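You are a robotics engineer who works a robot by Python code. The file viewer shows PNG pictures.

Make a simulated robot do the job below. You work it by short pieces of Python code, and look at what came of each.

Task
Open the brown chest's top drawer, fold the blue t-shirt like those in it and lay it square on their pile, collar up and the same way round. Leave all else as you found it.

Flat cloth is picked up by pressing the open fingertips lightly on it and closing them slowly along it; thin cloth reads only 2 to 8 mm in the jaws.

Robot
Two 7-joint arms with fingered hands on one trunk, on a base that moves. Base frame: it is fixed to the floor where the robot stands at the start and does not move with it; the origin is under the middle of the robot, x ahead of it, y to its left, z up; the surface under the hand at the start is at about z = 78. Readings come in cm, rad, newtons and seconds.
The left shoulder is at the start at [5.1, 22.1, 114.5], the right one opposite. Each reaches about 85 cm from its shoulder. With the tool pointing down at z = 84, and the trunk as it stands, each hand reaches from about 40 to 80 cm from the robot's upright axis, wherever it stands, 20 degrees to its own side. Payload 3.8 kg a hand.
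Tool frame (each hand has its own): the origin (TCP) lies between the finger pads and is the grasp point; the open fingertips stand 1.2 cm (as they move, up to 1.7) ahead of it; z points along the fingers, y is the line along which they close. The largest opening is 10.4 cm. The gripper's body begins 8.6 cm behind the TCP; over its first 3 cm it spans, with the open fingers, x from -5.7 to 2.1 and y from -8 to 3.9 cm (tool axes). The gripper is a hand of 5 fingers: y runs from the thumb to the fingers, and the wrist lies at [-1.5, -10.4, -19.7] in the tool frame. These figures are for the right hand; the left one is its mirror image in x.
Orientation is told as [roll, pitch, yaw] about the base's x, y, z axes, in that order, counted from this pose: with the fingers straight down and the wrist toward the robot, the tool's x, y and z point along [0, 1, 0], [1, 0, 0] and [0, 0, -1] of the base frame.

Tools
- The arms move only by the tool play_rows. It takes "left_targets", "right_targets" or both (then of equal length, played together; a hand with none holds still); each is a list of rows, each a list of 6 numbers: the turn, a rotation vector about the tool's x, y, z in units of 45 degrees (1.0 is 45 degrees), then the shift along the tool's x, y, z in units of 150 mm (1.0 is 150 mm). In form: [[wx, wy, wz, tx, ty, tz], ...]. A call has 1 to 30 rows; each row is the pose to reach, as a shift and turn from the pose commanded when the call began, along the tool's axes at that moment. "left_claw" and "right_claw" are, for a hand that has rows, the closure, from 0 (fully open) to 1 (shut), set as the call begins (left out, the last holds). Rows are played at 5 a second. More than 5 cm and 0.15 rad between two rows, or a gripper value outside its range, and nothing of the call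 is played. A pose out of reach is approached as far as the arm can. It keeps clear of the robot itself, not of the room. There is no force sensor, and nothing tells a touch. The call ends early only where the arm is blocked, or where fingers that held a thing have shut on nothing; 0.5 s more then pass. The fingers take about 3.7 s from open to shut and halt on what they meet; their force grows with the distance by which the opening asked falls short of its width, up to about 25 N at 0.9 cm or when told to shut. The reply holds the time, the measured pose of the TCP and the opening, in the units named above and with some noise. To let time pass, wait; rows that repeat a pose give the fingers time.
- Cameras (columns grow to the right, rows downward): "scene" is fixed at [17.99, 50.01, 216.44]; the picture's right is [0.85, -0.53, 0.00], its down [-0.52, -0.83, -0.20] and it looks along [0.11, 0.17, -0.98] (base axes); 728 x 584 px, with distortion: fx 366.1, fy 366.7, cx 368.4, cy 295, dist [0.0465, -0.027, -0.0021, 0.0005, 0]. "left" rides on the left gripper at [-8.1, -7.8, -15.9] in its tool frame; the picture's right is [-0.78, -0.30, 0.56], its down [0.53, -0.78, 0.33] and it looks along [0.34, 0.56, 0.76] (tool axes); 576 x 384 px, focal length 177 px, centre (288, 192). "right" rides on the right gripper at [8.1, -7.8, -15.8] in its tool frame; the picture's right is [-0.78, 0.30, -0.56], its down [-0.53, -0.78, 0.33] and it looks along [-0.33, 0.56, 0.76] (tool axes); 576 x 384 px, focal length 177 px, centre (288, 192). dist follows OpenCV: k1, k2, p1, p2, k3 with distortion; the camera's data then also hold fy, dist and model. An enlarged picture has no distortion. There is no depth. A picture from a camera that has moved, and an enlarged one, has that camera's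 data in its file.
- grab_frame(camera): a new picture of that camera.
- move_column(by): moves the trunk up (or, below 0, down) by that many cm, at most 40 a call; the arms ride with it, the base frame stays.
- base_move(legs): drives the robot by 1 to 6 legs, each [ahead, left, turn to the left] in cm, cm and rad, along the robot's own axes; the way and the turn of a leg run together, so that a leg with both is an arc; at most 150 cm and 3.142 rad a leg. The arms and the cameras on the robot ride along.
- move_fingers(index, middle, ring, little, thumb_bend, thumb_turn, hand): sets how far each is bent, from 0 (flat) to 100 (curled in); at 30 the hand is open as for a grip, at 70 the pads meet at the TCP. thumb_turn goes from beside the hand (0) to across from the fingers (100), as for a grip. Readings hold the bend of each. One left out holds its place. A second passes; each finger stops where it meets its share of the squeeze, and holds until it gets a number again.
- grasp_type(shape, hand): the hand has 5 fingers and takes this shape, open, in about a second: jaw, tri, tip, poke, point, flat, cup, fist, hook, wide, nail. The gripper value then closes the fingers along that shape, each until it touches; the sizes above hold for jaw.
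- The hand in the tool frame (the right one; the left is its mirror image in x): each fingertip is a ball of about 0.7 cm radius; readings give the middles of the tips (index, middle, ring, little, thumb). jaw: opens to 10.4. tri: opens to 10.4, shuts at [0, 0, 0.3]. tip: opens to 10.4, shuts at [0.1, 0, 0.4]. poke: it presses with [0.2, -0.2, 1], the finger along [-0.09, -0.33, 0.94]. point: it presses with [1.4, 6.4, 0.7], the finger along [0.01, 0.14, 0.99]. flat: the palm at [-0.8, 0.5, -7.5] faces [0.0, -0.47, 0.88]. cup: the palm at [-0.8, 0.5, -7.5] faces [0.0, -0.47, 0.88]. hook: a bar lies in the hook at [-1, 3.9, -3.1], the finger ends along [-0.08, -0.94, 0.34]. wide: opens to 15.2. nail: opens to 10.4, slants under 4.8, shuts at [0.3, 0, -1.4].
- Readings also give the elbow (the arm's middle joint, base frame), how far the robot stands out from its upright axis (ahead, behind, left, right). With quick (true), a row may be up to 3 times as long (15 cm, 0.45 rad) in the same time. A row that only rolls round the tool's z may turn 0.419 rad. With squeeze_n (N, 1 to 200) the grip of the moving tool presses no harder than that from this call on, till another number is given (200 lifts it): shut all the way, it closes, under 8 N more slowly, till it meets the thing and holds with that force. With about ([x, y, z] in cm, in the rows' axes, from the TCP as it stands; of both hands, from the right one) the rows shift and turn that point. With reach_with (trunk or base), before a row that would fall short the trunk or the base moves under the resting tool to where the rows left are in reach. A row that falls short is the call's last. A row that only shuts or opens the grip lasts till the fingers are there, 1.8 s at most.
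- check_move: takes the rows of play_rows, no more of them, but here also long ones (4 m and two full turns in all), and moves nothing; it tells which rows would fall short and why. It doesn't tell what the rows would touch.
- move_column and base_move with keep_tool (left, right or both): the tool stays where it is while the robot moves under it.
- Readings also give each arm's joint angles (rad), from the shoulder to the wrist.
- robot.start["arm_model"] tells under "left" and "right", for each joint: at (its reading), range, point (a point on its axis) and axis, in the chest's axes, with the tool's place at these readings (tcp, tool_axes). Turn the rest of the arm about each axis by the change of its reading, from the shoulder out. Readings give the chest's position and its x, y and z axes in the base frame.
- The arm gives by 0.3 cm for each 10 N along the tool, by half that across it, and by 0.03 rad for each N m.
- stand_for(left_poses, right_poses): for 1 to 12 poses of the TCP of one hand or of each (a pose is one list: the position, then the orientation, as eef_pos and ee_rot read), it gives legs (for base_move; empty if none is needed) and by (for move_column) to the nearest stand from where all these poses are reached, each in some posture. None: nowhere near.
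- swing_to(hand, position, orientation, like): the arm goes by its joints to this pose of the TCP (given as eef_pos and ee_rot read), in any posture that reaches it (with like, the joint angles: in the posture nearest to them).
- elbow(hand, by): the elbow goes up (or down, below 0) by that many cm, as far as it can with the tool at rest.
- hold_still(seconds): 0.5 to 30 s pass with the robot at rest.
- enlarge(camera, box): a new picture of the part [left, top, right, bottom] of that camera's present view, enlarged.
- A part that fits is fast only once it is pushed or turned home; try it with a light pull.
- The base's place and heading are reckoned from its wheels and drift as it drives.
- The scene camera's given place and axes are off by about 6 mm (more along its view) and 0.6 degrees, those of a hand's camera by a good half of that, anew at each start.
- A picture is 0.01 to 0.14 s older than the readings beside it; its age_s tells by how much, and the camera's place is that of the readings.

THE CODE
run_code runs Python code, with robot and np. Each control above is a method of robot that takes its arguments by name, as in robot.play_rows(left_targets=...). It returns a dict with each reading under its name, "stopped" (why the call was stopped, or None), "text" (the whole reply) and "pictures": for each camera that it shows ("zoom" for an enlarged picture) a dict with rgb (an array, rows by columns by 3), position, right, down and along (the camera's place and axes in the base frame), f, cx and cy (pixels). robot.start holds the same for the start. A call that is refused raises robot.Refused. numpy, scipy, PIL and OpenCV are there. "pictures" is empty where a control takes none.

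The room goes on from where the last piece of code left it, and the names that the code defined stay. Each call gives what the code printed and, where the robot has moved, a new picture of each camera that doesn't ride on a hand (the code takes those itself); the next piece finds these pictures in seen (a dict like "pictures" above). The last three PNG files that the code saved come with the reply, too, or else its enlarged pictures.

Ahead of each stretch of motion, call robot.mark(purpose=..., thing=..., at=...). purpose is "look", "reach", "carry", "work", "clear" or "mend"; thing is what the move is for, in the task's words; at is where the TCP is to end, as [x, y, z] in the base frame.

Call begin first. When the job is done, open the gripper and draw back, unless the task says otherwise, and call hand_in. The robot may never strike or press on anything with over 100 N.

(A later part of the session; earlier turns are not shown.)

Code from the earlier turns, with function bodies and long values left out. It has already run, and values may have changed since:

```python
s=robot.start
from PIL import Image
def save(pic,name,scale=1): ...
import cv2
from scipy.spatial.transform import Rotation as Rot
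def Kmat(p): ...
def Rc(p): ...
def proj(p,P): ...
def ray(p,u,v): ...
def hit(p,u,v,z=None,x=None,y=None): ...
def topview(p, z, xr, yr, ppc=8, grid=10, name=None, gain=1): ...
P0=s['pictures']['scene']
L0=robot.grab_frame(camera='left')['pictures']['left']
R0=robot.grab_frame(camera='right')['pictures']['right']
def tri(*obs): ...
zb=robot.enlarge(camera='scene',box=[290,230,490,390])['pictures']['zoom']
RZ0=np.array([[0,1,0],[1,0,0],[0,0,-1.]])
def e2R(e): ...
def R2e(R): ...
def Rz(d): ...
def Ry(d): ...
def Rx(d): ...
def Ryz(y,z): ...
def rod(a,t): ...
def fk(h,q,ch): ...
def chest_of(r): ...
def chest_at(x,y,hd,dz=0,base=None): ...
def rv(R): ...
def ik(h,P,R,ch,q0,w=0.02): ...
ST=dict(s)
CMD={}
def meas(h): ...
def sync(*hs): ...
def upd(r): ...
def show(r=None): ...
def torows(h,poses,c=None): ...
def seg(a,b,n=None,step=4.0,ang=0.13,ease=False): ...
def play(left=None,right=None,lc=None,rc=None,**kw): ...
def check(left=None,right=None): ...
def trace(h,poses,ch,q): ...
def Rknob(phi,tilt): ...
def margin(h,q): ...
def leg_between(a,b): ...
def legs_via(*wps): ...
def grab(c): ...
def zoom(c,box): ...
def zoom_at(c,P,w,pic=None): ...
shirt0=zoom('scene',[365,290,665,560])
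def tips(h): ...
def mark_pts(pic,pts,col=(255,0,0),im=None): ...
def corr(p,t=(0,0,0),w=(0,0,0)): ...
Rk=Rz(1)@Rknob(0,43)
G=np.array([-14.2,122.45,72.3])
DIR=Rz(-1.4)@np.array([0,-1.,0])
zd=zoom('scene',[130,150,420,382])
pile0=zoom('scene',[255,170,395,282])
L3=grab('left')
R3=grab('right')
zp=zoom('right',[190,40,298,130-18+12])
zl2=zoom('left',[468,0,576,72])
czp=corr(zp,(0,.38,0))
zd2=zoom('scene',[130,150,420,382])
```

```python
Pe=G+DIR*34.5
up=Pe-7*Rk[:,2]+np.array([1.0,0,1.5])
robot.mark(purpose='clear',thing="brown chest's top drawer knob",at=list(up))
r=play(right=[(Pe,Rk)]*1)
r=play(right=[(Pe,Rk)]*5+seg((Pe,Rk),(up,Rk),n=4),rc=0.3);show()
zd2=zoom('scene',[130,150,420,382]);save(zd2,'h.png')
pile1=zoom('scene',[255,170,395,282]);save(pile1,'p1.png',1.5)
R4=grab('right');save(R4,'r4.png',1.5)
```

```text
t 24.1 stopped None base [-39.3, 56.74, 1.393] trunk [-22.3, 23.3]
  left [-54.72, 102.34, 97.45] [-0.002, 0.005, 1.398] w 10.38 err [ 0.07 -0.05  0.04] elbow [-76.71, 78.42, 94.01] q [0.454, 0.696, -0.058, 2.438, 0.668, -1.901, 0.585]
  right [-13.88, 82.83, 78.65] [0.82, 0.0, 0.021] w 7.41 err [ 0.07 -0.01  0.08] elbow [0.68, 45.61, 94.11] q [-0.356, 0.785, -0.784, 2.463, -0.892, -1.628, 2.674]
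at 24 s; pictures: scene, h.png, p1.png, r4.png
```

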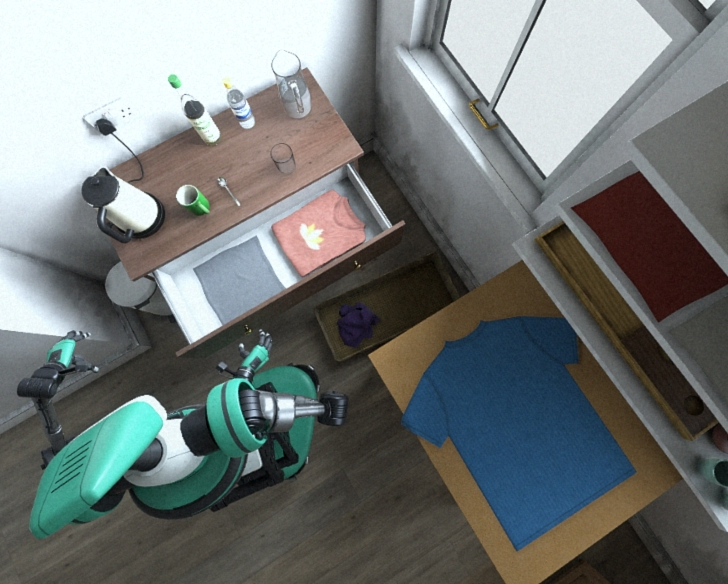

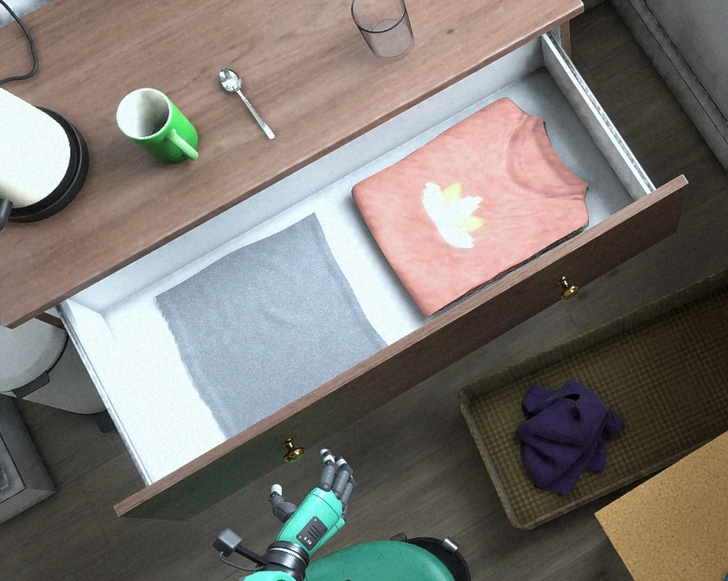

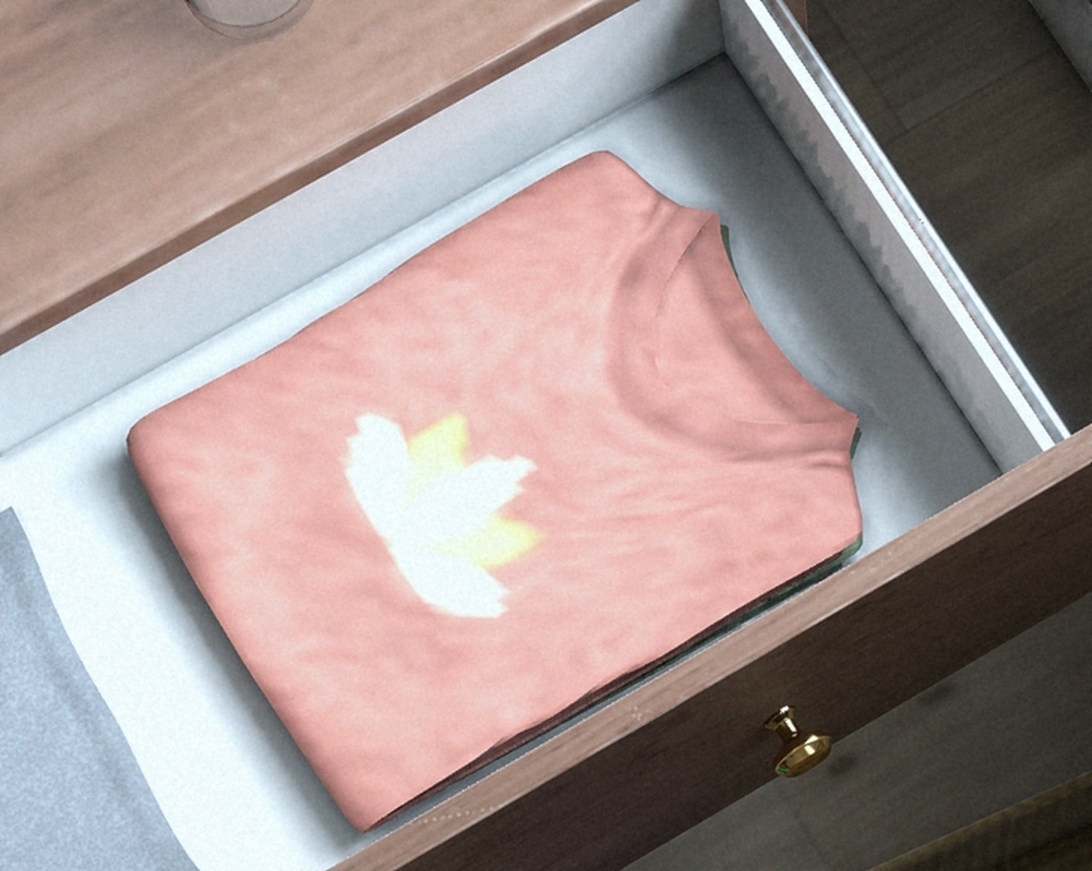

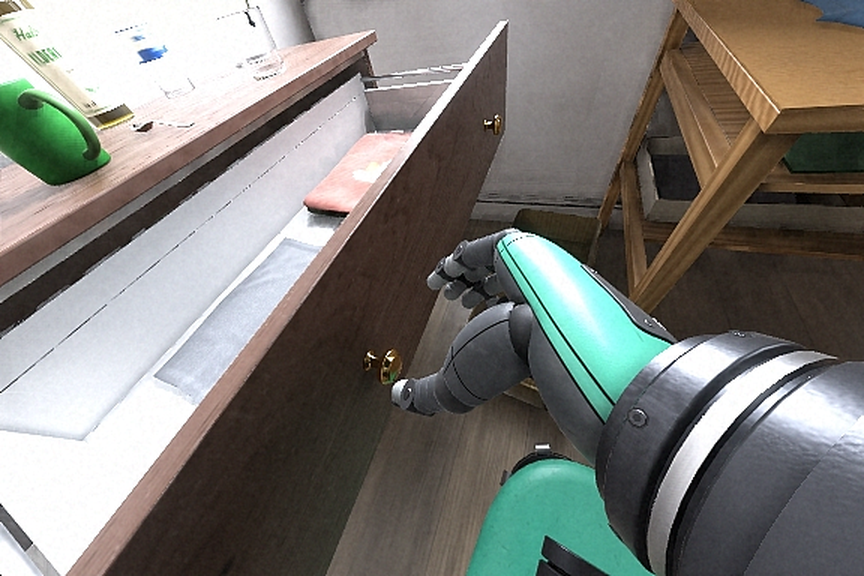

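```python
zp2=zoom('right',[190,75,298,147+0]);zp3=zoom('right',[192,112,252,152])
Image.fromarray(np.concatenate([zp2['rgb'],zp3['rgb']],0).astype('uint8')).resize((864,1152),Image.LANCZOS).save('h.png')
topview(pile1,68.5,(5,60),(88,130),ppc=16,grid=5,name='t1.png')
e=zoom('scene',[290,222,380,294]);im=np.clip((e['rgb']/255.)**0.6*255,0,255).astype('uint8');Image.fromarray(im).resize((1092,871),Image.LANCZOS).save('p1.png')
cR4=corr(R4,(0,.38,0))
print('chest top right front corner',tri((cR4,375/1.5,31/1.5),(zd2,583,3)))
print('drawer front right top outer corner',tri((cR4,508/1.5,21/1.5),(zd2,688,183)))
print('table corner',tri((cR4,779/1.5,111/1.5),(zb,284,455)))
```

```text
chest top right front corner (array([ 60.92, 122.11,  86.72]), array([0.37, 0.37]))
drawer front right top outer corner (array([59.27, 89.12, 83.94]), array([0.51, 0.51]))
table corner (array([20.62, 54.61, 78.03]), array([0.57, 0.57]))
at 24 s; pictures: h.png, t1.png, p1.png
```

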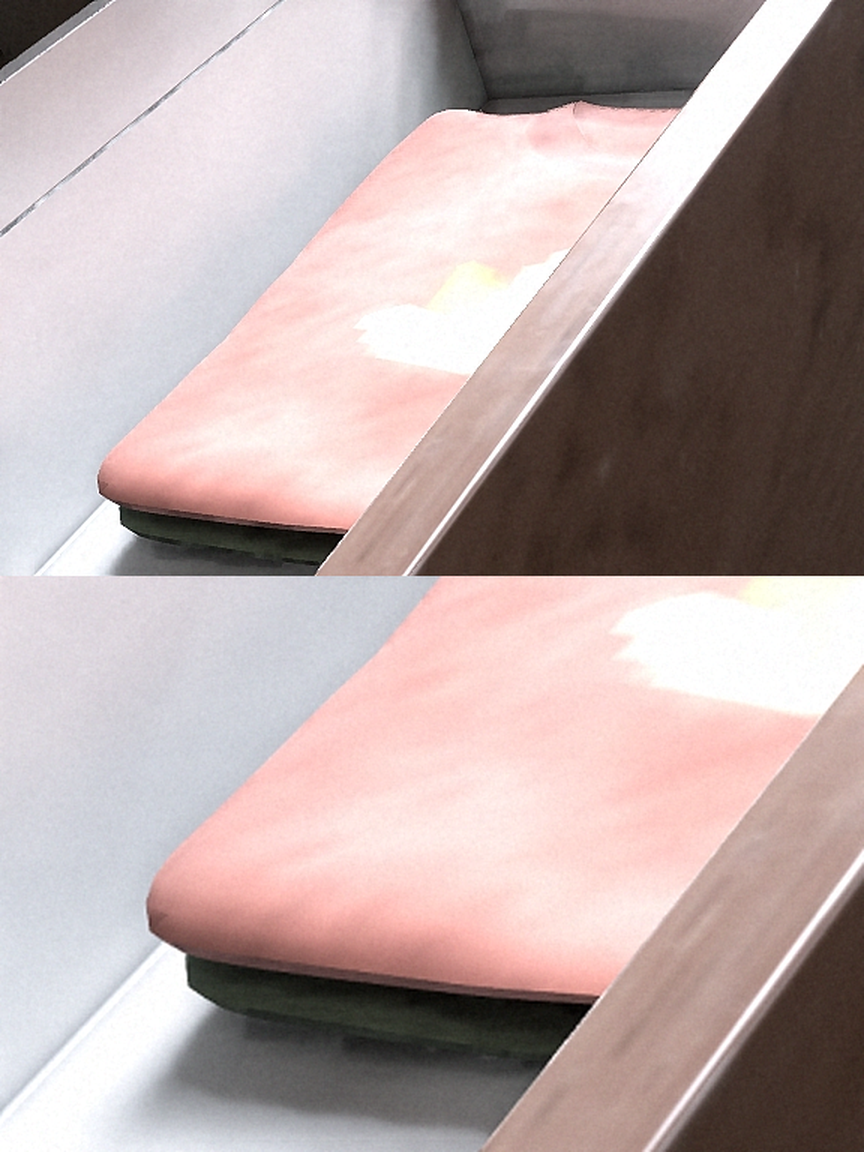

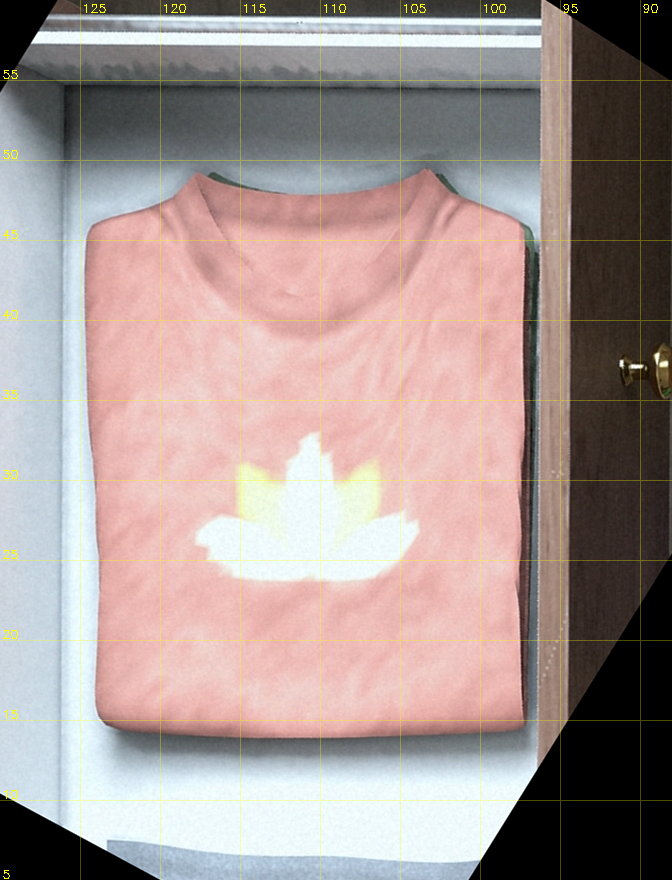

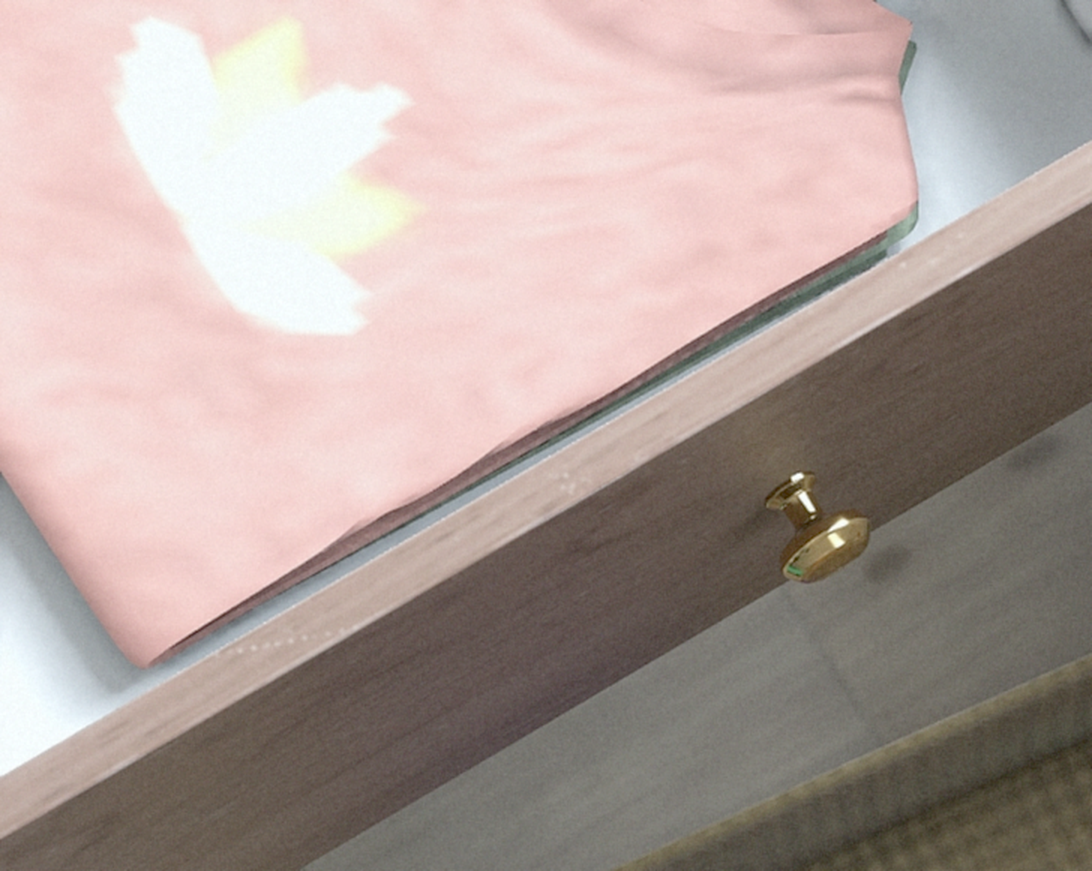

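```python
def pl(p,R): return [float(v) for v in list(p)+list(R2e(R))]
bx,by,bh=ST['robot x, y, heading']
def loc2w(p,R): 
    Q=Rz(np.degrees(bh));return Q@np.array(p,float)+[bx,by,0],Q@R
for nm,R in dict(down=RZ0,tilt20=Ry(-20)@RZ0,side45=Ry(-45)@Rz(-90)@RZ0).items():
    for z in (79,70,100):
        out=[]
        for d in (70,75,80,85,90,95,100):
            r=robot.stand_for(right_poses=[pl(*loc2w([d,-22,z],R))])
            out.append((d,r.get('legs'),r.get('by')))
        print(nm,z,out)
print(r['text'])
zsft=zoom('left',[0,0,288,192])
```

```text
down 79 [(70, [[7.5, 0.0, 0.0]], 0.0), (75, [[7.5, 0.0, 0.0]], -10.0), (80, [[7.5, 0.0, 0.0]], -20.0), (85, [[7.5, 0.0, 0.0], [0.0, 0.0, 0.262]], -20.0), (90, [[7.5, -7.5, 0.0], [0.0, 0.0, 0.524]], -20.0), (95, [[37.5, 30.0, 0.0]], -10.0), (100, [[37.5, 30.0, 0.0]], -20.0)]
down 70 [(70, [], -20.0), (75, [[7.5, 0.0, 0.0]], -10.0), (80, [[7.5, 0.0, 0.0]], -20.0), (85, [[7.5, 0.0, 0.0], [0.0, 0.0, 0.262]], -20.0), (90, [[7.5, -7.5, 0.0], [0.0, 0.0, 0.524]], -20.0), (95, [[37.5, 30.0, 0.0]], -20.0), (100, [[37.5, 30.0, 0.0]], -20.0)]
down 100 [(70, [[7.5, 0.0, 0.0]], 0.0), (75, [[15.0, 0.0, 0.0]], 0.0), (80, [[15.0, 0.0, 0.0]], 0.0), (85, [[22.5, 22.5, 0.0], [0.0, 0.0, 0.262]], 0.0), (90, [[37.5, 30.0, 0.0]], 0.0), (95, [[37.5, 30.0, 0.0], [0.0, 0.0, 0.262]], 0.0), (100, [[37.5, 30.0, 0.0], [0.0, 0.0, 0.524]], 0.0)]
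tilt20 79 [(70, [], -10.0), (75, [], -10.0), (80, [], -20.0), (85, [[7.5, 0.0, 0.0]], -20.0), (90, [[7.5, 0.0, 0.0], [0.0, 0.0, 0.262]], -20.0), (95, [[7.5, 0.0, 0.0], [0.0, 0.0, 0.524]], -20.0), (100, [[37.5, 30.0, 0.0]], -10.0)]
tilt20 70 [(70, [], -10.0), (75, [], -20.0), (80, [], -20.0), (85, [[7.5, 0.0, 0.0]], -20.0), (90, [[7.5, 0.0, 0.0], [0.0, 0.0, 0.262]], -20.0), (95, [[7.5, 0.0, 0.0], [0.0, 0.0, 0.524]], -20.0), (100, [[37.5, 30.0, 0.0]], -20.0)]
tilt20 100 [(70, [], 0.0), (75, [[7.5, 0.0, 0.0]], 0.0), (80, [[7.5, 0.0, 0.0]], -10.0), (85, [[15.0, 0.0, 0.0]], 0.0), (90, [[7.5, 0.0, 0.0], [0.0, 0.0, 0.524]], -10.0), (95, [[37.5, 30.0, 0.0]], 0.0), (100, [[37.5, 30.0, 0.0]], -10.0)]
side45 79 [(70, [], -10.0), (75, [], -20.0), (80, [[7.5, 7.5, 0.0]], -10.0), (85, [[7.5, 0.0, 0.0]], -20.0), (90, [[7.5, 0.0, 0.0], [0.0, 0.0, 0.262]], -20.0), (95, [[7.5, 0.0, 0.0], [0.0, 0.0, 0.524]], -20.0), (100, [[22.5, 22.5, 0.0], [0.0, 0.0, 0.262]], -20.0)]
side45 70 [(70, [], -20.0), (75, [], -20.0), (80, [[7.5, 0.0, 0.0]], -20.0), (85, [[7.5, 7.5, 0.0]], -20.0), (90, [[7.5, 0.0, 0.0], [0.0, 0.0, 0.262]], -20.0), (95, [[7.5, 0.0, 0.0], [0.0, 0.0, 0.524]], -20.0), (100, [[22.5, 22.5, 0.0], [0.0, 0.0, 0.262]], -20.0)]
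side45 100 [(70, [], -10.0), (75, [[7.5, 0.0, 0.0]], 0.0), (80, [[15.0, 0.0, 0.0]], 0.0), (85, [[15.0, 7.5, 0.0]], 0.0), (90, [[7.5, 0.0, 0.0], [0.0, 0.0, 0.524]], -10.0), (95, [[22.5, 22.5, 0.0], [0.0, 0.0, 0.262]], 0.0), (100, [[37.5, 30.0, 0.0]], 0.0)]
legs: [[37.5, 30.0, 0.0]]
by: 0.0
at 24 s; pictures: scene, 126_zoom.png
```

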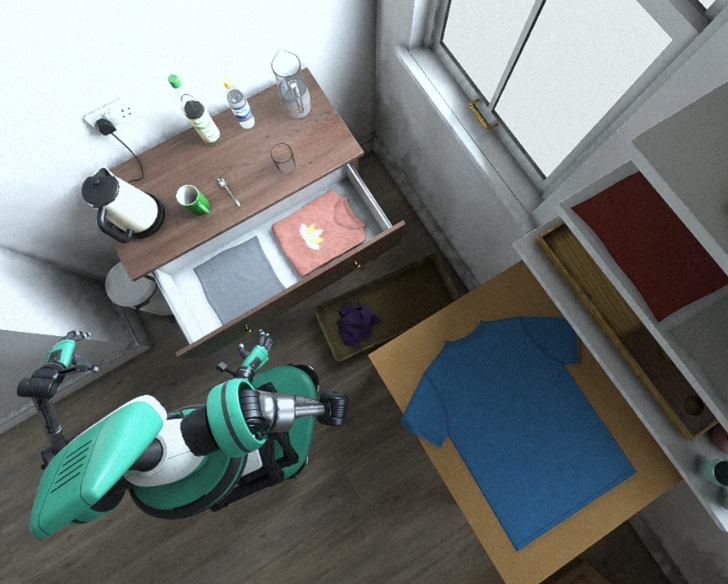

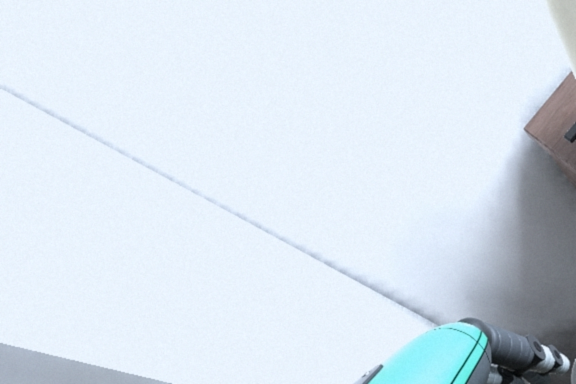

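```python
for x in (93,95,97): print(x,hit(L0,50/1.5,92/1.5,x=x).round(1),hit(L0,85/1.5,0,x=x).round(1),hit(L0,115/1.5,130/1.5,x=x).round(1))
print('table far edge',[hit(L0,u/1.5,v/1.5,z=78).round(1) for u,v in [(330,240),(450,135),(590,8)]],[hit(R0,u/1.5,(v-576)/1.5,z=78).round(1) for u,v in [(540,808),(400,668),(305,580)]])
print('far sleeve',[hit(L0,u/1.5,v/1.5,z=78).round(1) for u,v in [(403,171),(465,150),(467,167)]],[hit(R0,u/1.5,(v-576)/1.5,z=78).round(1) for u,v in [(346,659),(325,660)]])
print('near sleeve',[hit(L0,u/1.5,v/1.5,z=78).round(1) for u,v in [(716,520),(648,460),(444,474)]])
for z in (120,130,140,150): print(z,hit(P0,513,243,z=z).round(1))
t1=topview(L0,78,(12,100),(-42,60),ppc=6);t2=topview(R0,78,(12,100),(-42,60),ppc=6)
Image.fromarray(np.concatenate([t1,t2],1)).save('t1.png')
save(zoom('scene',[480,440,728,584]),'z.png')
```

```text
93 [ 93.   55.2 123.6] [ 93.   40.7 123.6] [ 93.   55.7 117.2]
95 [ 95.   56.6 124. ] [ 95.   41.5 124. ] [ 95.   57.1 117.3]
97 [ 97.   57.9 124.3] [ 97.   42.4 124.3] [ 97.   58.5 117.5]
table far edge [array([92.3, 53.8, 78. ]), array([91.1, 14. , 78. ]), array([ 91.2, -17.1,  78. ])] [array([ 94.6, -36.9,  78. ]), array([96.7,  7. , 78. ]), array([96. , 26.9, 78. ])]
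far sleeve [array([93.1, 27.1, 78. ]), array([83.6, 13.3, 78. ]), array([79.1, 14.9, 78. ])] [array([86.5, 13.7, 78. ]), array([82.4, 15.3, 78. ])]
near sleeve [array([25. , 14.6, 78. ]), array([29.8, 16.4, 78. ]), array([34.3, 38.6, 78. ])]
120 [ 70.   58.4 120. ]
130 [ 64.6  57.5 130. ]
140 [ 59.2  56.6 140. ]
150 [ 53.8  55.8 150. ]
at 24 s; pictures: t1.png, z.png
```

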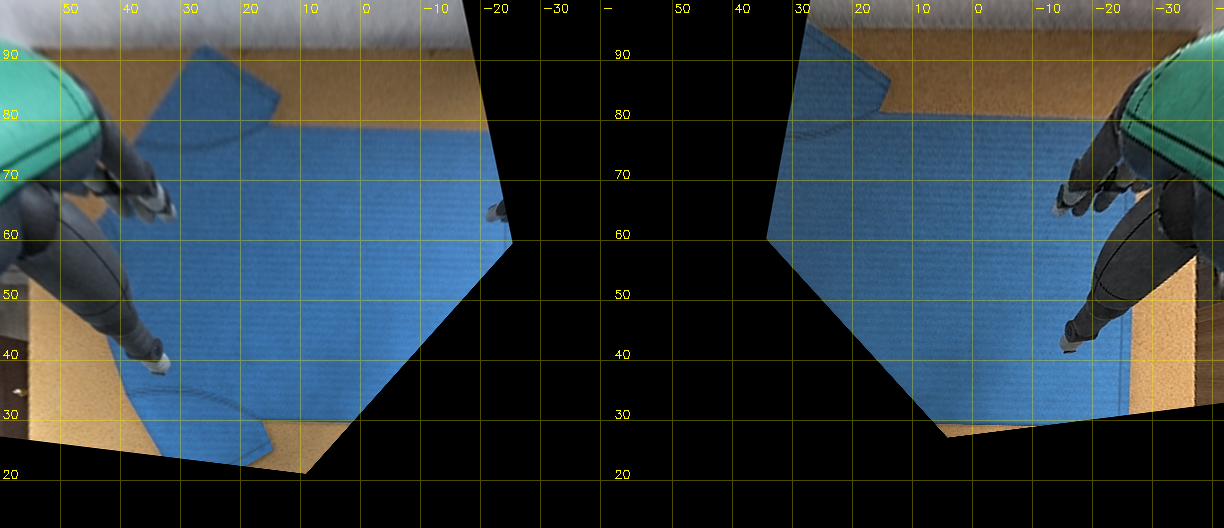

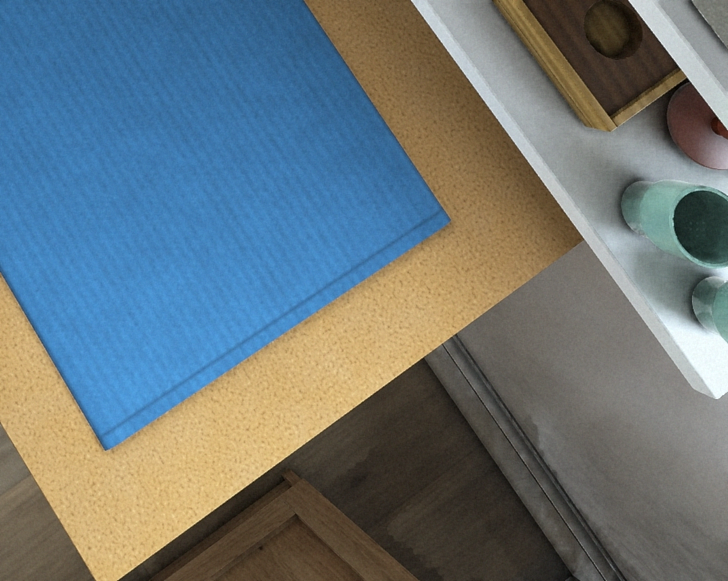

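```python
def bluemask(im):
    im=im.astype(float);return ((im[...,2]-im[...,0])>25)&((im[...,2]-im[...,1])>8)
def outline(pic,z=78.2,xr=(5,100),yr=(-42,60),ppc=10,eps=0.35):
    im=topview(pic,z,xr,yr,ppc=ppc,grid=0);m=bluemask(cv2.GaussianBlur(im,(5,5),0)).astype('uint8')
    c=max(cv2.findContours(m,cv2.RETR_EXTERNAL,cv2.CHAIN_APPROX_NONE)[0],key=cv2.contourArea)
    a=cv2.approxPolyDP(c,eps*ppc,True)[:,0]
    return np.stack([xr[1]-a[:,1]/ppc,yr[1]-a[:,0]/ppc],1)
ol=outline(shirt0);print(ol.round(1).tolist())
def Rdown(yaw=0,tilt=0,roll=0): return Rz(yaw)@Ry(-tilt)@Rx(roll)@RZ0
qL=s['left_joint angles'];qR=s['right_joint angles']
for bx_,by_,dz in [(-26,-8,0),(-27,-6,0),(-28,-8,-5)]:
    ch=chest_at(bx_,by_,0,dz)
    print(bx_,by_,dz)
    pL=[([25,24.5,88],Rdown()),([25,24.5,79],Rdown()),([17,24.5,81],Rdown()),([9,24.5,82],Rdown()),([15,24.5,89],Rdown(0,-5)),([27,24.5,93],Rdown(0,-10)),([37,24.5,88],Rdown(0,-15)),([42,24.5,81],Rdown(0,-20))]
    pR=[([33,-22,88],Rdown()),([33,-22,79],Rdown()),([17,-22,81],Rdown()),([25,-22,87],Rdown(0,-10)),([32,-22,81],Rdown(0,-25))]
    for h,pp,q in(('left',pL,qL),('right',pR,qR)):
        for (p,_),o in zip(pp,trace(h,[(np.array(p,float),R) for p,R in pp],ch,q)): print('  ',h,p,o[0].round(2),round(o[1],2),round(o[2],3),'elbow',o[3][3].round(0))
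```

```text
[[91.4, 27.7], [77.8, 36.9], [66.6, 41.5], [64.0, 43.6], [60.6, 42.0], [55.0, 41.7], [51.6, 42.4], [48.4, 44.1], [46.2, 42.4], [34.8, 38.7], [19.9, 30.3], [18.5, 28.5], [18.4, 27.4], [25.4, 14.7], [26.0, 14.5], [29.7, 16.1], [30.4, 15.9], [29.1, -25.2], [78.5, -27.2], [80.1, 14.0], [80.7, 14.3], [84.7, 12.3], [85.5, 12.7], [91.4, 21.3]]
-26 -8 0
   left [25, 24.5, 88] [ 0.32  0.72  0.01  2.02  0.64 -1.46  0.29] 0.0 0.0 elbow [-14.  33.  93.]
   left [25, 24.5, 79] [ 0.18  0.67 -0.04  1.92  0.54 -1.23  0.25] 0.0 0.0 elbow [-17.  32.  92.]
   left [17, 24.5, 81] [-0.14  0.65  0.2   2.22  0.57 -1.29  0.26] 0.0 0.0 elbow [-24.  32.  92.]
   left [9, 24.5, 82] [-0.47  0.52  0.43  2.47  0.6  -1.28  0.18] 0.0 0.0 elbow [-33.  30.  93.]
   left [15, 24.5, 89] [ 0.    0.74  0.29  2.33  0.74 -1.62  0.32] 0.0 0.0 elbow [-21.  34.  93.]
   left [27, 24.5, 93] [ 0.67  0.64 -0.08  1.82  0.66 -1.78  0.22] 0.0 0.0 elbow [-6. 31. 96.]
   left [37, 24.5, 88] [ 0.99  0.47 -0.27  1.21  0.53 -1.59  0.06] 0.0 0.0 elbow [ 1. 27. 99.]
   left [42, 24.5, 81] [ 1.34  0.27 -0.36  0.38  0.46 -1.25 -0.13] 0.02 0.001 elbow [  7.  21. 107.]
   right [33, -22, 88] [ 1.09  0.68 -0.98  1.75  0.63 -1.37  0.87] 0.0 0.0 elbow [ -0. -46. 102.]
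   right [33, -22, 79] [ 0.97  0.65 -1.05  1.64  0.51 -1.19  0.91] 0.0 0.0 elbow [ -2. -46.  99.]
   right [17, -22, 81] [ 0.77  0.96 -1.07  2.28  0.39 -1.39  1.2 ] 0.0 0.0 elbow [ -9. -53. 100.]
   right [25, -22, 87] [ 1.02  0.76 -0.95  1.94  0.76 -1.55  0.93] 0.0 0.0 elbow [ -2. -48. 101.]
   right [32, -22, 81] [ 1.15  0.46 -0.99  1.28  0.87 -1.51  0.63] 0.0 0.0 elbow [  3. -41. 101.]
-27 -6 0
   left [25, 24.5, 88] [ 0.38  0.7  -0.07  2.01  0.61 -1.47  0.33] 0.0 0.0 elbow [-14.  35.  93.]
   left [25, 24.5, 79] [ 0.24  0.66 -0.11  1.9   0.51 -1.24  0.3 ] 0.0 0.0 elbow [-17.  34.  92.]
   left [17, 24.5, 81] [-0.08  0.68  0.1   2.22  0.52 -1.3   0.33] 0.0 0.0 elbow [-24.  35.  92.]
   left [9, 24.5, 82] [-0.42  0.58  0.34  2.48  0.53 -1.29  0.27] 0.0 0.0 elbow [-32.  33.  93.]
   left [15, 24.5, 89] [ 0.08  0.73  0.18  2.32  0.69 -1.64  0.36] 0.0 0.0 elbow [-20.  36.  93.]
   left [27, 24.5, 93] [ 0.71  0.6  -0.14  1.8   0.62 -1.78  0.25] 0.0 0.0 elbow [-6. 32. 96.]
   left [37, 24.5, 88] [ 1.03  0.43 -0.3   1.17  0.51 -1.58  0.09] 0.0 0.0 elbow [  1.  27. 100.]
   left [42, 24.5, 81] [ 1.42  0.2  -0.37  0.21  0.45 -1.17 -0.13] 0.18 0.01 elbow [  7.  21. 109.]
   right [33, -22, 88] [ 1.09  0.7  -0.96  1.71  0.66 -1.34  0.82] 0.0 0.0 elbow [ -2. -45. 102.]
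   right [33, -22, 79] [ 0.97  0.67 -1.03  1.61  0.54 -1.15  0.86] 0.0 0.0 elbow [ -3. -44.  99.]
   right [17, -22, 81] [ 0.76  1.02 -1.04  2.26  0.43 -1.33  1.16] 0.0 0.0 elbow [-11. -52. 101.]
   right [25, -22, 87] [ 1.03  0.8  -0.94  1.91  0.79 -1.51  0.88] 0.0 0.0 elbow [ -4. -47. 102.]
   right [32, -22, 81] [ 1.16  0.48 -0.98  1.23  0.89 -1.49  0.58] 0.0 0.0 elbow [  2. -39. 102.]
-28 -8 -5
   left [25, 24.5, 88] [ 0.51  0.73 -0.03  1.97  0.68 -1.58  0.28] 0.0 0.0 elbow [-12.  33.  90.]
   left [25, 24.5, 79] [ 0.33  0.69 -0.05  1.91  0.59 -1.35  0.26] 0.0 0.0 elbow [-16.  32.  88.]
   left [17, 24.5, 81] [ 0.03  0.68  0.19  2.22  0.63 -1.44  0.27] 0.0 0.0 elbow [-23.  33.  87.]
   left [9, 24.5, 82] [-0.27  0.56  0.45  2.49  0.66 -1.49  0.2 ] 0.0 0.0 elbow [-30.  31.  86.]
   left [15, 24.5, 89] [ 0.25  0.73  0.23  2.28  0.78 -1.79  0.32] 0.0 0.0 elbow [-18.  34.  89.]
   left [27, 24.5, 93] [ 0.86  0.61 -0.12  1.73  0.65 -1.87  0.2 ] 0.0 0.0 elbow [-5. 31. 93.]
   left [37, 24.5, 88] [ 1.16  0.44 -0.3   1.09  0.53 -1.64  0.04] 0.0 0.0 elbow [ 1. 26. 98.]
   left [42, 24.5, 81] [ 1.51  0.23 -0.37  0.2   0.46 -1.24 -0.16] 0.46 0.025 elbow [  6.  20. 106.]
   right [33, -22, 88] [ 1.19  0.63 -0.94  1.68  0.69 -1.45  0.8 ] 0.0 0.0 elbow [ -0. -45.  98.]
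   right [33, -22, 79] [ 1.06  0.63 -1.01  1.62  0.58 -1.27  0.84] 0.0 0.0 elbow [ -2. -45.  95.]
   right [17, -22, 81] [ 0.87  0.94 -1.    2.28  0.53 -1.48  1.13] 0.0 0.0 elbow [ -9. -52.  96.]
   right [25, -22, 87] [ 1.13  0.71 -0.91  1.87  0.83 -1.63  0.88] 0.0 0.0 elbow [ -2. -47.  98.]
   right [32, -22, 81] [ 1.25  0.42 -0.96  1.2   0.9  -1.59  0.59] 0.0 0.0 elbow [  3. -40.  99.]
at 24 s; pictures: none, as the robot has not moved
```

```python
def sim_legs(legs,start=None,n=20):
    a=np.array(start if start is not None else ST['robot x, y, heading'],float);out=[]
    for ah,lf,th in legs:
        for t in np.linspace(0,1,n+1)[1:]:
            w=th*t
            V=np.eye(2)*t if abs(th)<1e-6 else np.array([[np.sin(w),-(1-np.cos(w))],[1-np.cos(w),np.sin(w)]])/th
            d=Rz(np.degrees(a[2]))[:2,:2]@V@[ah,lf];out.append([a[0]+d[0],a[1]+d[1],a[2]+w])
        a=np.array(out[-1])
    return np.array(out)
def to_local(P,b=None):
    b=b if b is not None else ST['robot x, y, heading'];return (np.asarray(P,float)-[b[0],b[1],0])@Rz(np.degrees(b[2]))
def to_world(P,b): return np.asarray(P,float)@Rz(np.degrees(b[2])).T+[b[0],b[1],0]
legs=legs_via((-42,28,50),(-25.5,-8,0))
path=sim_legs(legs);tl=to_local(tips('right'))
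W=np.array([to_world(tl,b) for b in path]);print(legs,'hand max x',W[...,0].max(),'max y',W[...,1].max(),'base x',path[:,0].max())
assert W[...,0].max()<16
robot.mark(purpose='reach',thing='blue t-shirt, near sleeve and near hem corner',at=[25,24.5,79])
r=upd(robot.base_move(legs=legs));sync();show()
```

```text
[[-27.481469550618332, -9.854159307734472, -0.5203353740028352], [-0.2686217976368194, -40.88531909970311, -0.8726646259971648]] hand max x 10.040984007416046 max y 81.37680424137412 base x -25.500000000000007
t 28.7 stopped None base [-24.94, -9.33, -0.001] trunk [-22.4, 23.3]
  left [17.12, 14.29, 97.39] [-0.002, 0.007, 0.005] w 10.38 err [0. 0. 0.] elbow [-10.4, 31.5, 93.99] q [0.456, 0.696, -0.058, 2.438, 0.668, -1.902, 0.585]
  right [5.2, -29.42, 78.65] [0.82, -0.002, -1.372] w 7.41 err [0. 0. 0.] elbow [-28.79, -50.51, 94.11] q [-0.354, 0.784, -0.785, 2.461, -0.894, -1.63, 2.674]
at 29 s; pictures: scene
```

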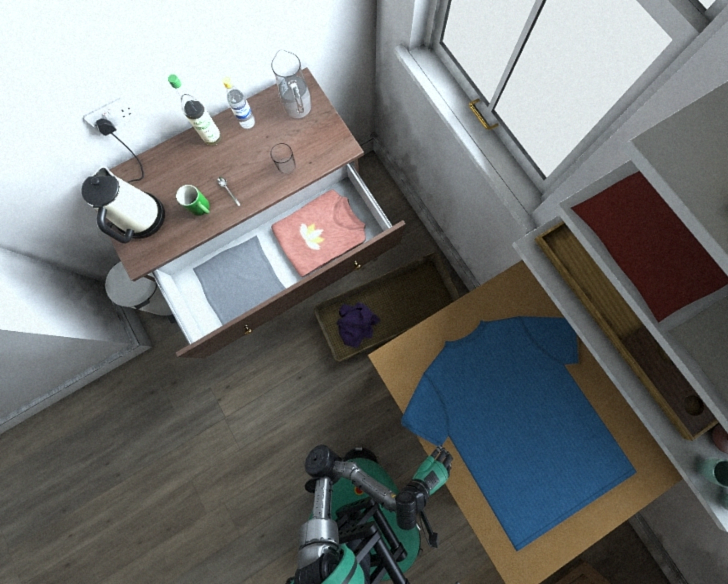

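```python
drawer_ref=zoom('scene',[130,150,420,382]);pile_ref=zoom('scene',[255,170,395,282]);scene_ref=grab('scene')
Lc0=grab('left');Lc0z=zoom('left',[225,150,387,258+40]);tipsL0=tips('left')
def bez(a,b,ctrl,n=None,step=3.8,ang=0.135,rot_t=None):
    pa,Ra=a;pb,Rb=b;C=[np.asarray(pa,float)]+[np.asarray(c,float) for c in ctrl]+[np.asarray(pb,float)]
    def B(t):
        Q=list(C)
        while len(Q)>1: Q=[(1-t)*Q[i]+t*Q[i+1] for i in range(len(Q)-1)]
        return Q[0]
    tt=np.linspace(0,1,200);P=np.array([B(t) for t in tt]);S=np.r_[0,np.cumsum(np.linalg.norm(np.diff(P,axis=0),axis=1))]
    w=rv(Ra.T@Rb)
    if n is None: n=max(1,int(np.ceil(max(S[-1]/step,np.linalg.norm(w)/ang))))
    out=[]
    for k in range(1,n+1):
        f=k/n;t=np.interp(f*S[-1],S,tt) if S[-1]>1e-6 else f
        out.append((B(t),Ra@Rot.from_rotvec(w*(rot_t(f) if rot_t else f)).as_matrix()))
    return out
hl=(np.array([25,24.3,84.]),Rdown());hr=(np.array([33,-22,84.]),Rdown())
pr=bez(CMD['right'],hr,[[13,-27,92],[30,-23,90]]);plf=bez(CMD['left'],hl,[[23,23,93]],n=len(pr))
print(len(pr),check(plf,pr))
robot.mark(purpose='reach',thing='blue t-shirt, near sleeve and near hem corner',at=[25,24.3,79])
r=play(plf,pr,lc=0.46,rc=0.46);show()
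L5=grab('left');R5=grab('right');S5=grab('scene')
Image.fromarray(np.concatenate([mark_pts(L5,tips('left')),mark_pts(R5,tips('right'))],0)).resize((864,1152),Image.LANCZOS).save('h.png')
sl=zoom_at('scene',meas('left')[0],100,S5);sr=zoom_at('scene',meas('right')[0],100,S5)
Image.fromarray(np.concatenate([mark_pts(sl,tips('left')),mark_pts(sr,tips('right'))],0)).save('h2.png')
print(proj(sl,tips('left')).round(0),proj(sr,tips('right')).round(0))
```

```text
12 right hand would fall short: row 1, 2, 3, 4, 5, 6, 7, 8 (row 1: joint 4 at its end (1 is at the shoulder); short by 0.9 cm and 0.035 rad; another posture of the arm reaches the last pose; with reach_with the robot looks for a place from which the rows are in reach)
left fingertips at the last pose, as now bent (base frame): [[30.8, 23.6, 83.8], [30.9, 25.3, 83.7], [31.0, 26.9, 84.1], [30.7, 28.5, 86.0], [19.1, 24.2, 83.9]]
right fingertips at the last pose, as now bent (base frame): [[37.3, -21.5, 83.6], [37.4, -23.2, 83.6], [37.4, -24.8, 84.0], [37.5, -26.3, 85.3], [28.6, -22.1, 83.7]]
t 29.4 stopped None base [-24.93, -9.33, -0.001] trunk [-22.4, 23.3]
  left [17.87, 15.4, 96.79] [0.0, 0.005, 0.007] w 6.39 err [-7.13 -8.9  12.79] elbow [-11.5, 33.22, 95.2] q [0.421, 0.771, -0.04, 2.407, 0.714, -1.819, 0.59]
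  right [6.31, -29.15, 80.17] [0.784, -0.036, -1.302] w 5.91 err [-26.69  -7.15  -3.83] elbow [-27.8, -50.91, 94.09] q [-0.314, 0.803, -0.773, 2.506, -0.841, -1.635, 2.552]
[[447. 248.]
 [422. 212.]
 [404. 177.]
 [403. 139.]
 [283. 345.]] [[438. 804.]
 [410. 809.]
 [386. 827.]
 [358. 853.]
 [297. 676.]]
at 30 s; pictures: scene, h.png, h2.png
```

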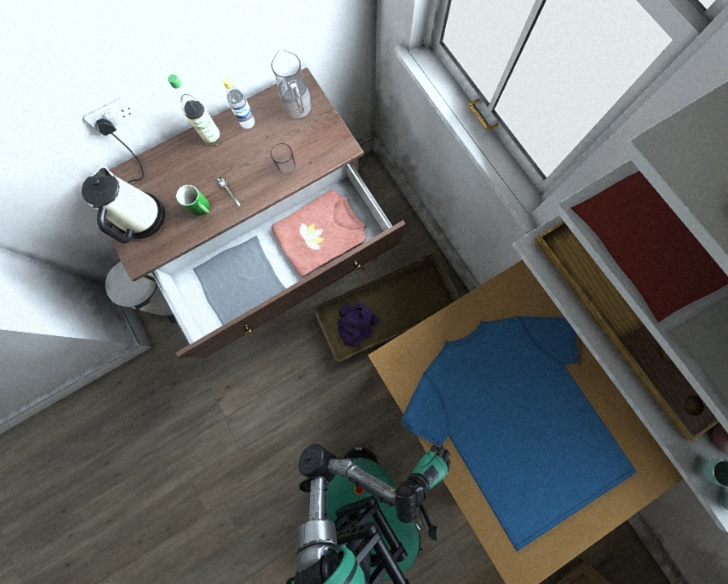

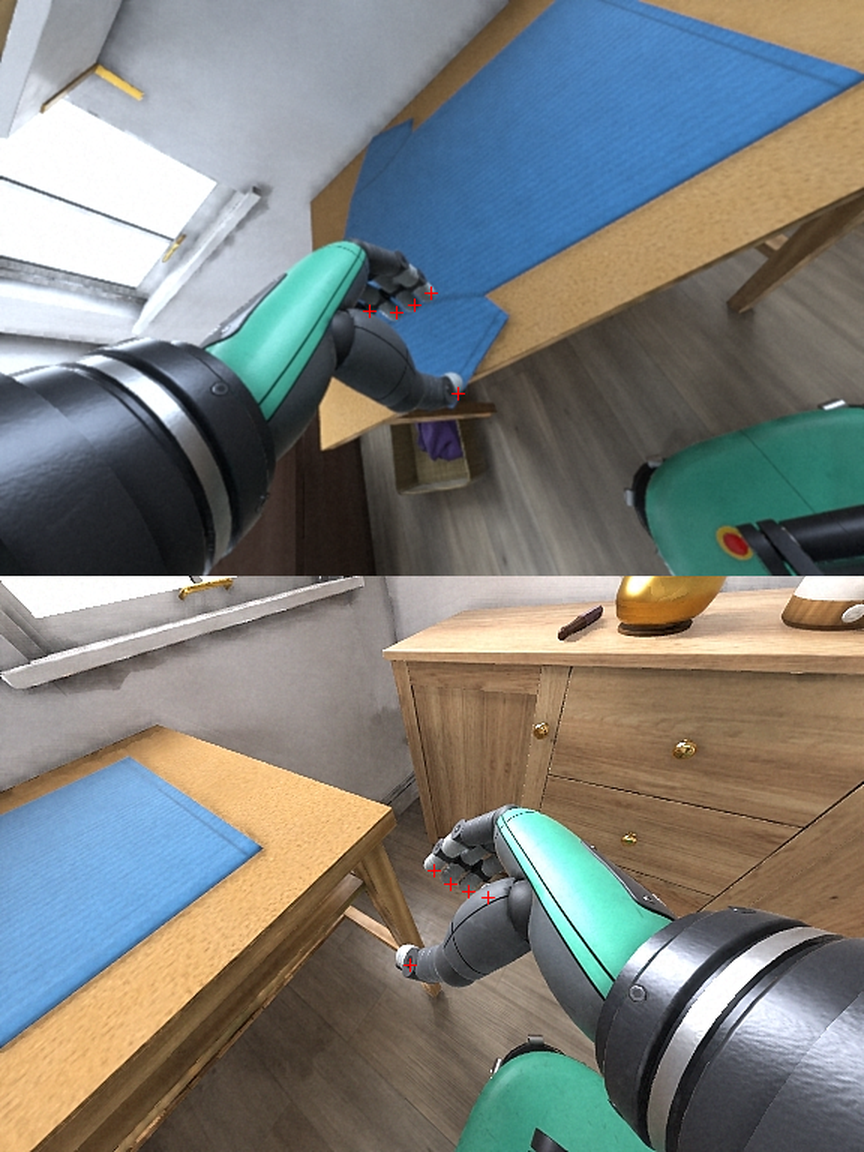

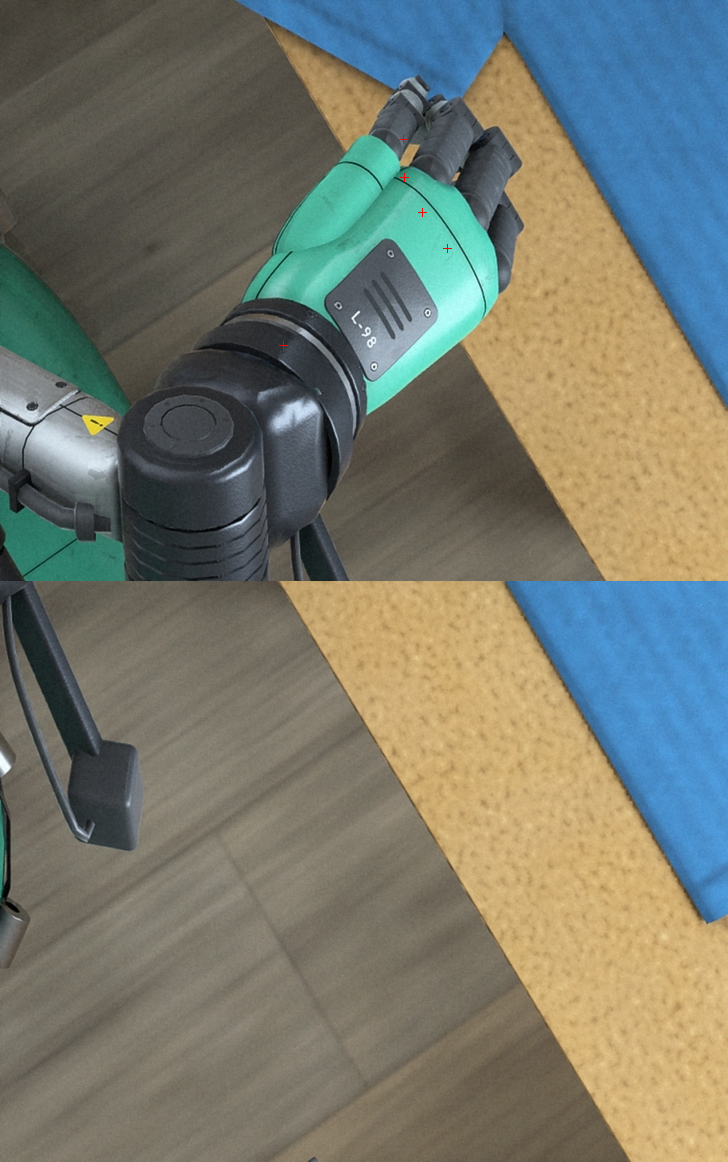

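```python
sync()
_play=play
def play(left=None,right=None,lc=None,rc=None,chk=True,**kw):
    n=max(len(left or []),len(right or []))
    if left: left=list(left)+[left[-1]]*(n-len(left))
    if right: right=list(right)+[right[-1]]*(n-len(right))
    if chk:
        t=check(left[:30] if left else None,right[:30] if right else None)
        assert t.startswith('every row is in reach'),t
    r=_play(left,right,lc,rc,**kw)
    for h,pp in(('left',left),('right',right)):
        if pp and np.linalg.norm(meas(h)[0]-CMD[h][0])>2.0: print('FAR OFF',h,r['text'][:300]);sync(h)
    return r
def lowest(h,ps):
    T=np.array(ST[h+'_fingertips']);return np.array([T@R.T+p for p,R in ps])
print('sideboard',hit(corr(R5,(0,.38,0)),430/1.5,(838-576)/1.5,z=0),hit(corr(R5,(0,.38,0)),385/1.5,(650-576)/1.5,x=70))
for ctrl,rt in [([[17,-29,81],[22,-25,93]],lambda f:f),([[16,-29,82],[24,-25,92]],lambda f:f**1.4),([[18,-30,82],[24,-26,92]],lambda f:f**1.3)]:
    pr=bez(CMD['right'],hr,ctrl,n=15,rot_t=rt)
    W=lowest('right',pr);m=W[...,0]>18.5
    print(check(right=pr)[:150],'| lowest over table',W[m][:,2].min().round(1))
```

```text
sideboard [ 66.25167955 -98.57923565   0.        ] [  70.         -100.007218     78.87931568]
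every row is in reach
right fingertips at the last pose, as now bent (base frame): [[36.6, -21.2, 83.5], [36.5, -22.9, 83.5], [36.6, -24.5, 83.9], [36 | lowest over table 83.6
every row is in reach
right fingertips at the last pose, as now bent (base frame): [[36.6, -21.2, 83.5], [36.5, -22.9, 83.5], [36.6, -24.5, 83.9], [36 | lowest over table 83.6
every row is in reach
right fingertips at the last pose, as now bent (base frame): [[36.6, -21.2, 83.5], [36.5, -22.9, 83.5], [36.6, -24.5, 83.9], [36 | lowest over table 83.6
at 30 s; pictures: scene
```

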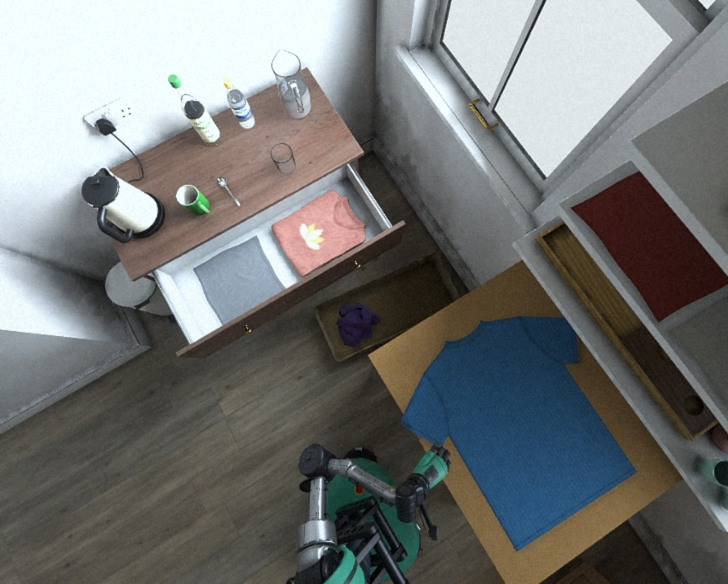

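```python
pr=bez(CMD['right'],hr,[[17,-29,81],[22,-25,93]],n=13);plf=bez(CMD['left'],hl,[[23,23,93]],n=len(pr))
robot.mark(purpose='reach',thing='blue t-shirt, near sleeve and near hem corner',at=[25,24.3,79])
r=play(plf,pr,lc=0.46,rc=0.46);show()
L6=grab('left');R6=grab('right');S6=grab('scene')
Image.fromarray(np.concatenate([mark_pts(L6,tips('left')),mark_pts(R6,tips('right'))],0)).resize((864,1152),Image.LANCZOS).save('h.png')
l6=zoom('left',[215,150,395,270+10]);r6=zoom('right',[181,150,361,280])
tl6=tips('left');tr6=tips('right')
Image.fromarray(np.concatenate([mark_pts(l6,tl6),mark_pts(r6,tr6)],0)).resize((864,1152),Image.LANCZOS).save('h2.png')
print((proj(l6,tl6)*1.5).round(0),(proj(r6,tr6)*1.5+[0,576]).round(0),l6['f'])
```

```text
t 32.7 stopped None base [-24.93, -9.33, -0.001] trunk [-22.4, 23.3]
  left [25.01, 24.25, 84.0] [-0.002, 0.003, -0.004] w 5.55 err [ 0.01 -0.05  0.  ] elbow [-15.9, 32.79, 93.52] q [0.202, 0.75, 0.019, 1.998, 0.642, -1.332, 0.281]
  right [32.97, -21.78, 83.9] [0.002, 0.003, 0.005] w 5.64 err [-0.03  0.22 -0.1 ] elbow [-1.39, -44.69, 96.3] q [0.86, 0.546, -0.799, 1.73, 0.44, -1.388, 0.77]
[[353. 211.]
 [306. 247.]
 [252. 268.]
 [181. 275.]
 [423. 482.]] [[ 513.  784.]
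 [ 561.  818.]
 [ 615.  841.]
 [ 675.  864.]
 [ 444. 1053.]] 524.1
at 33 s; pictures: scene, h.png, h2.png
```

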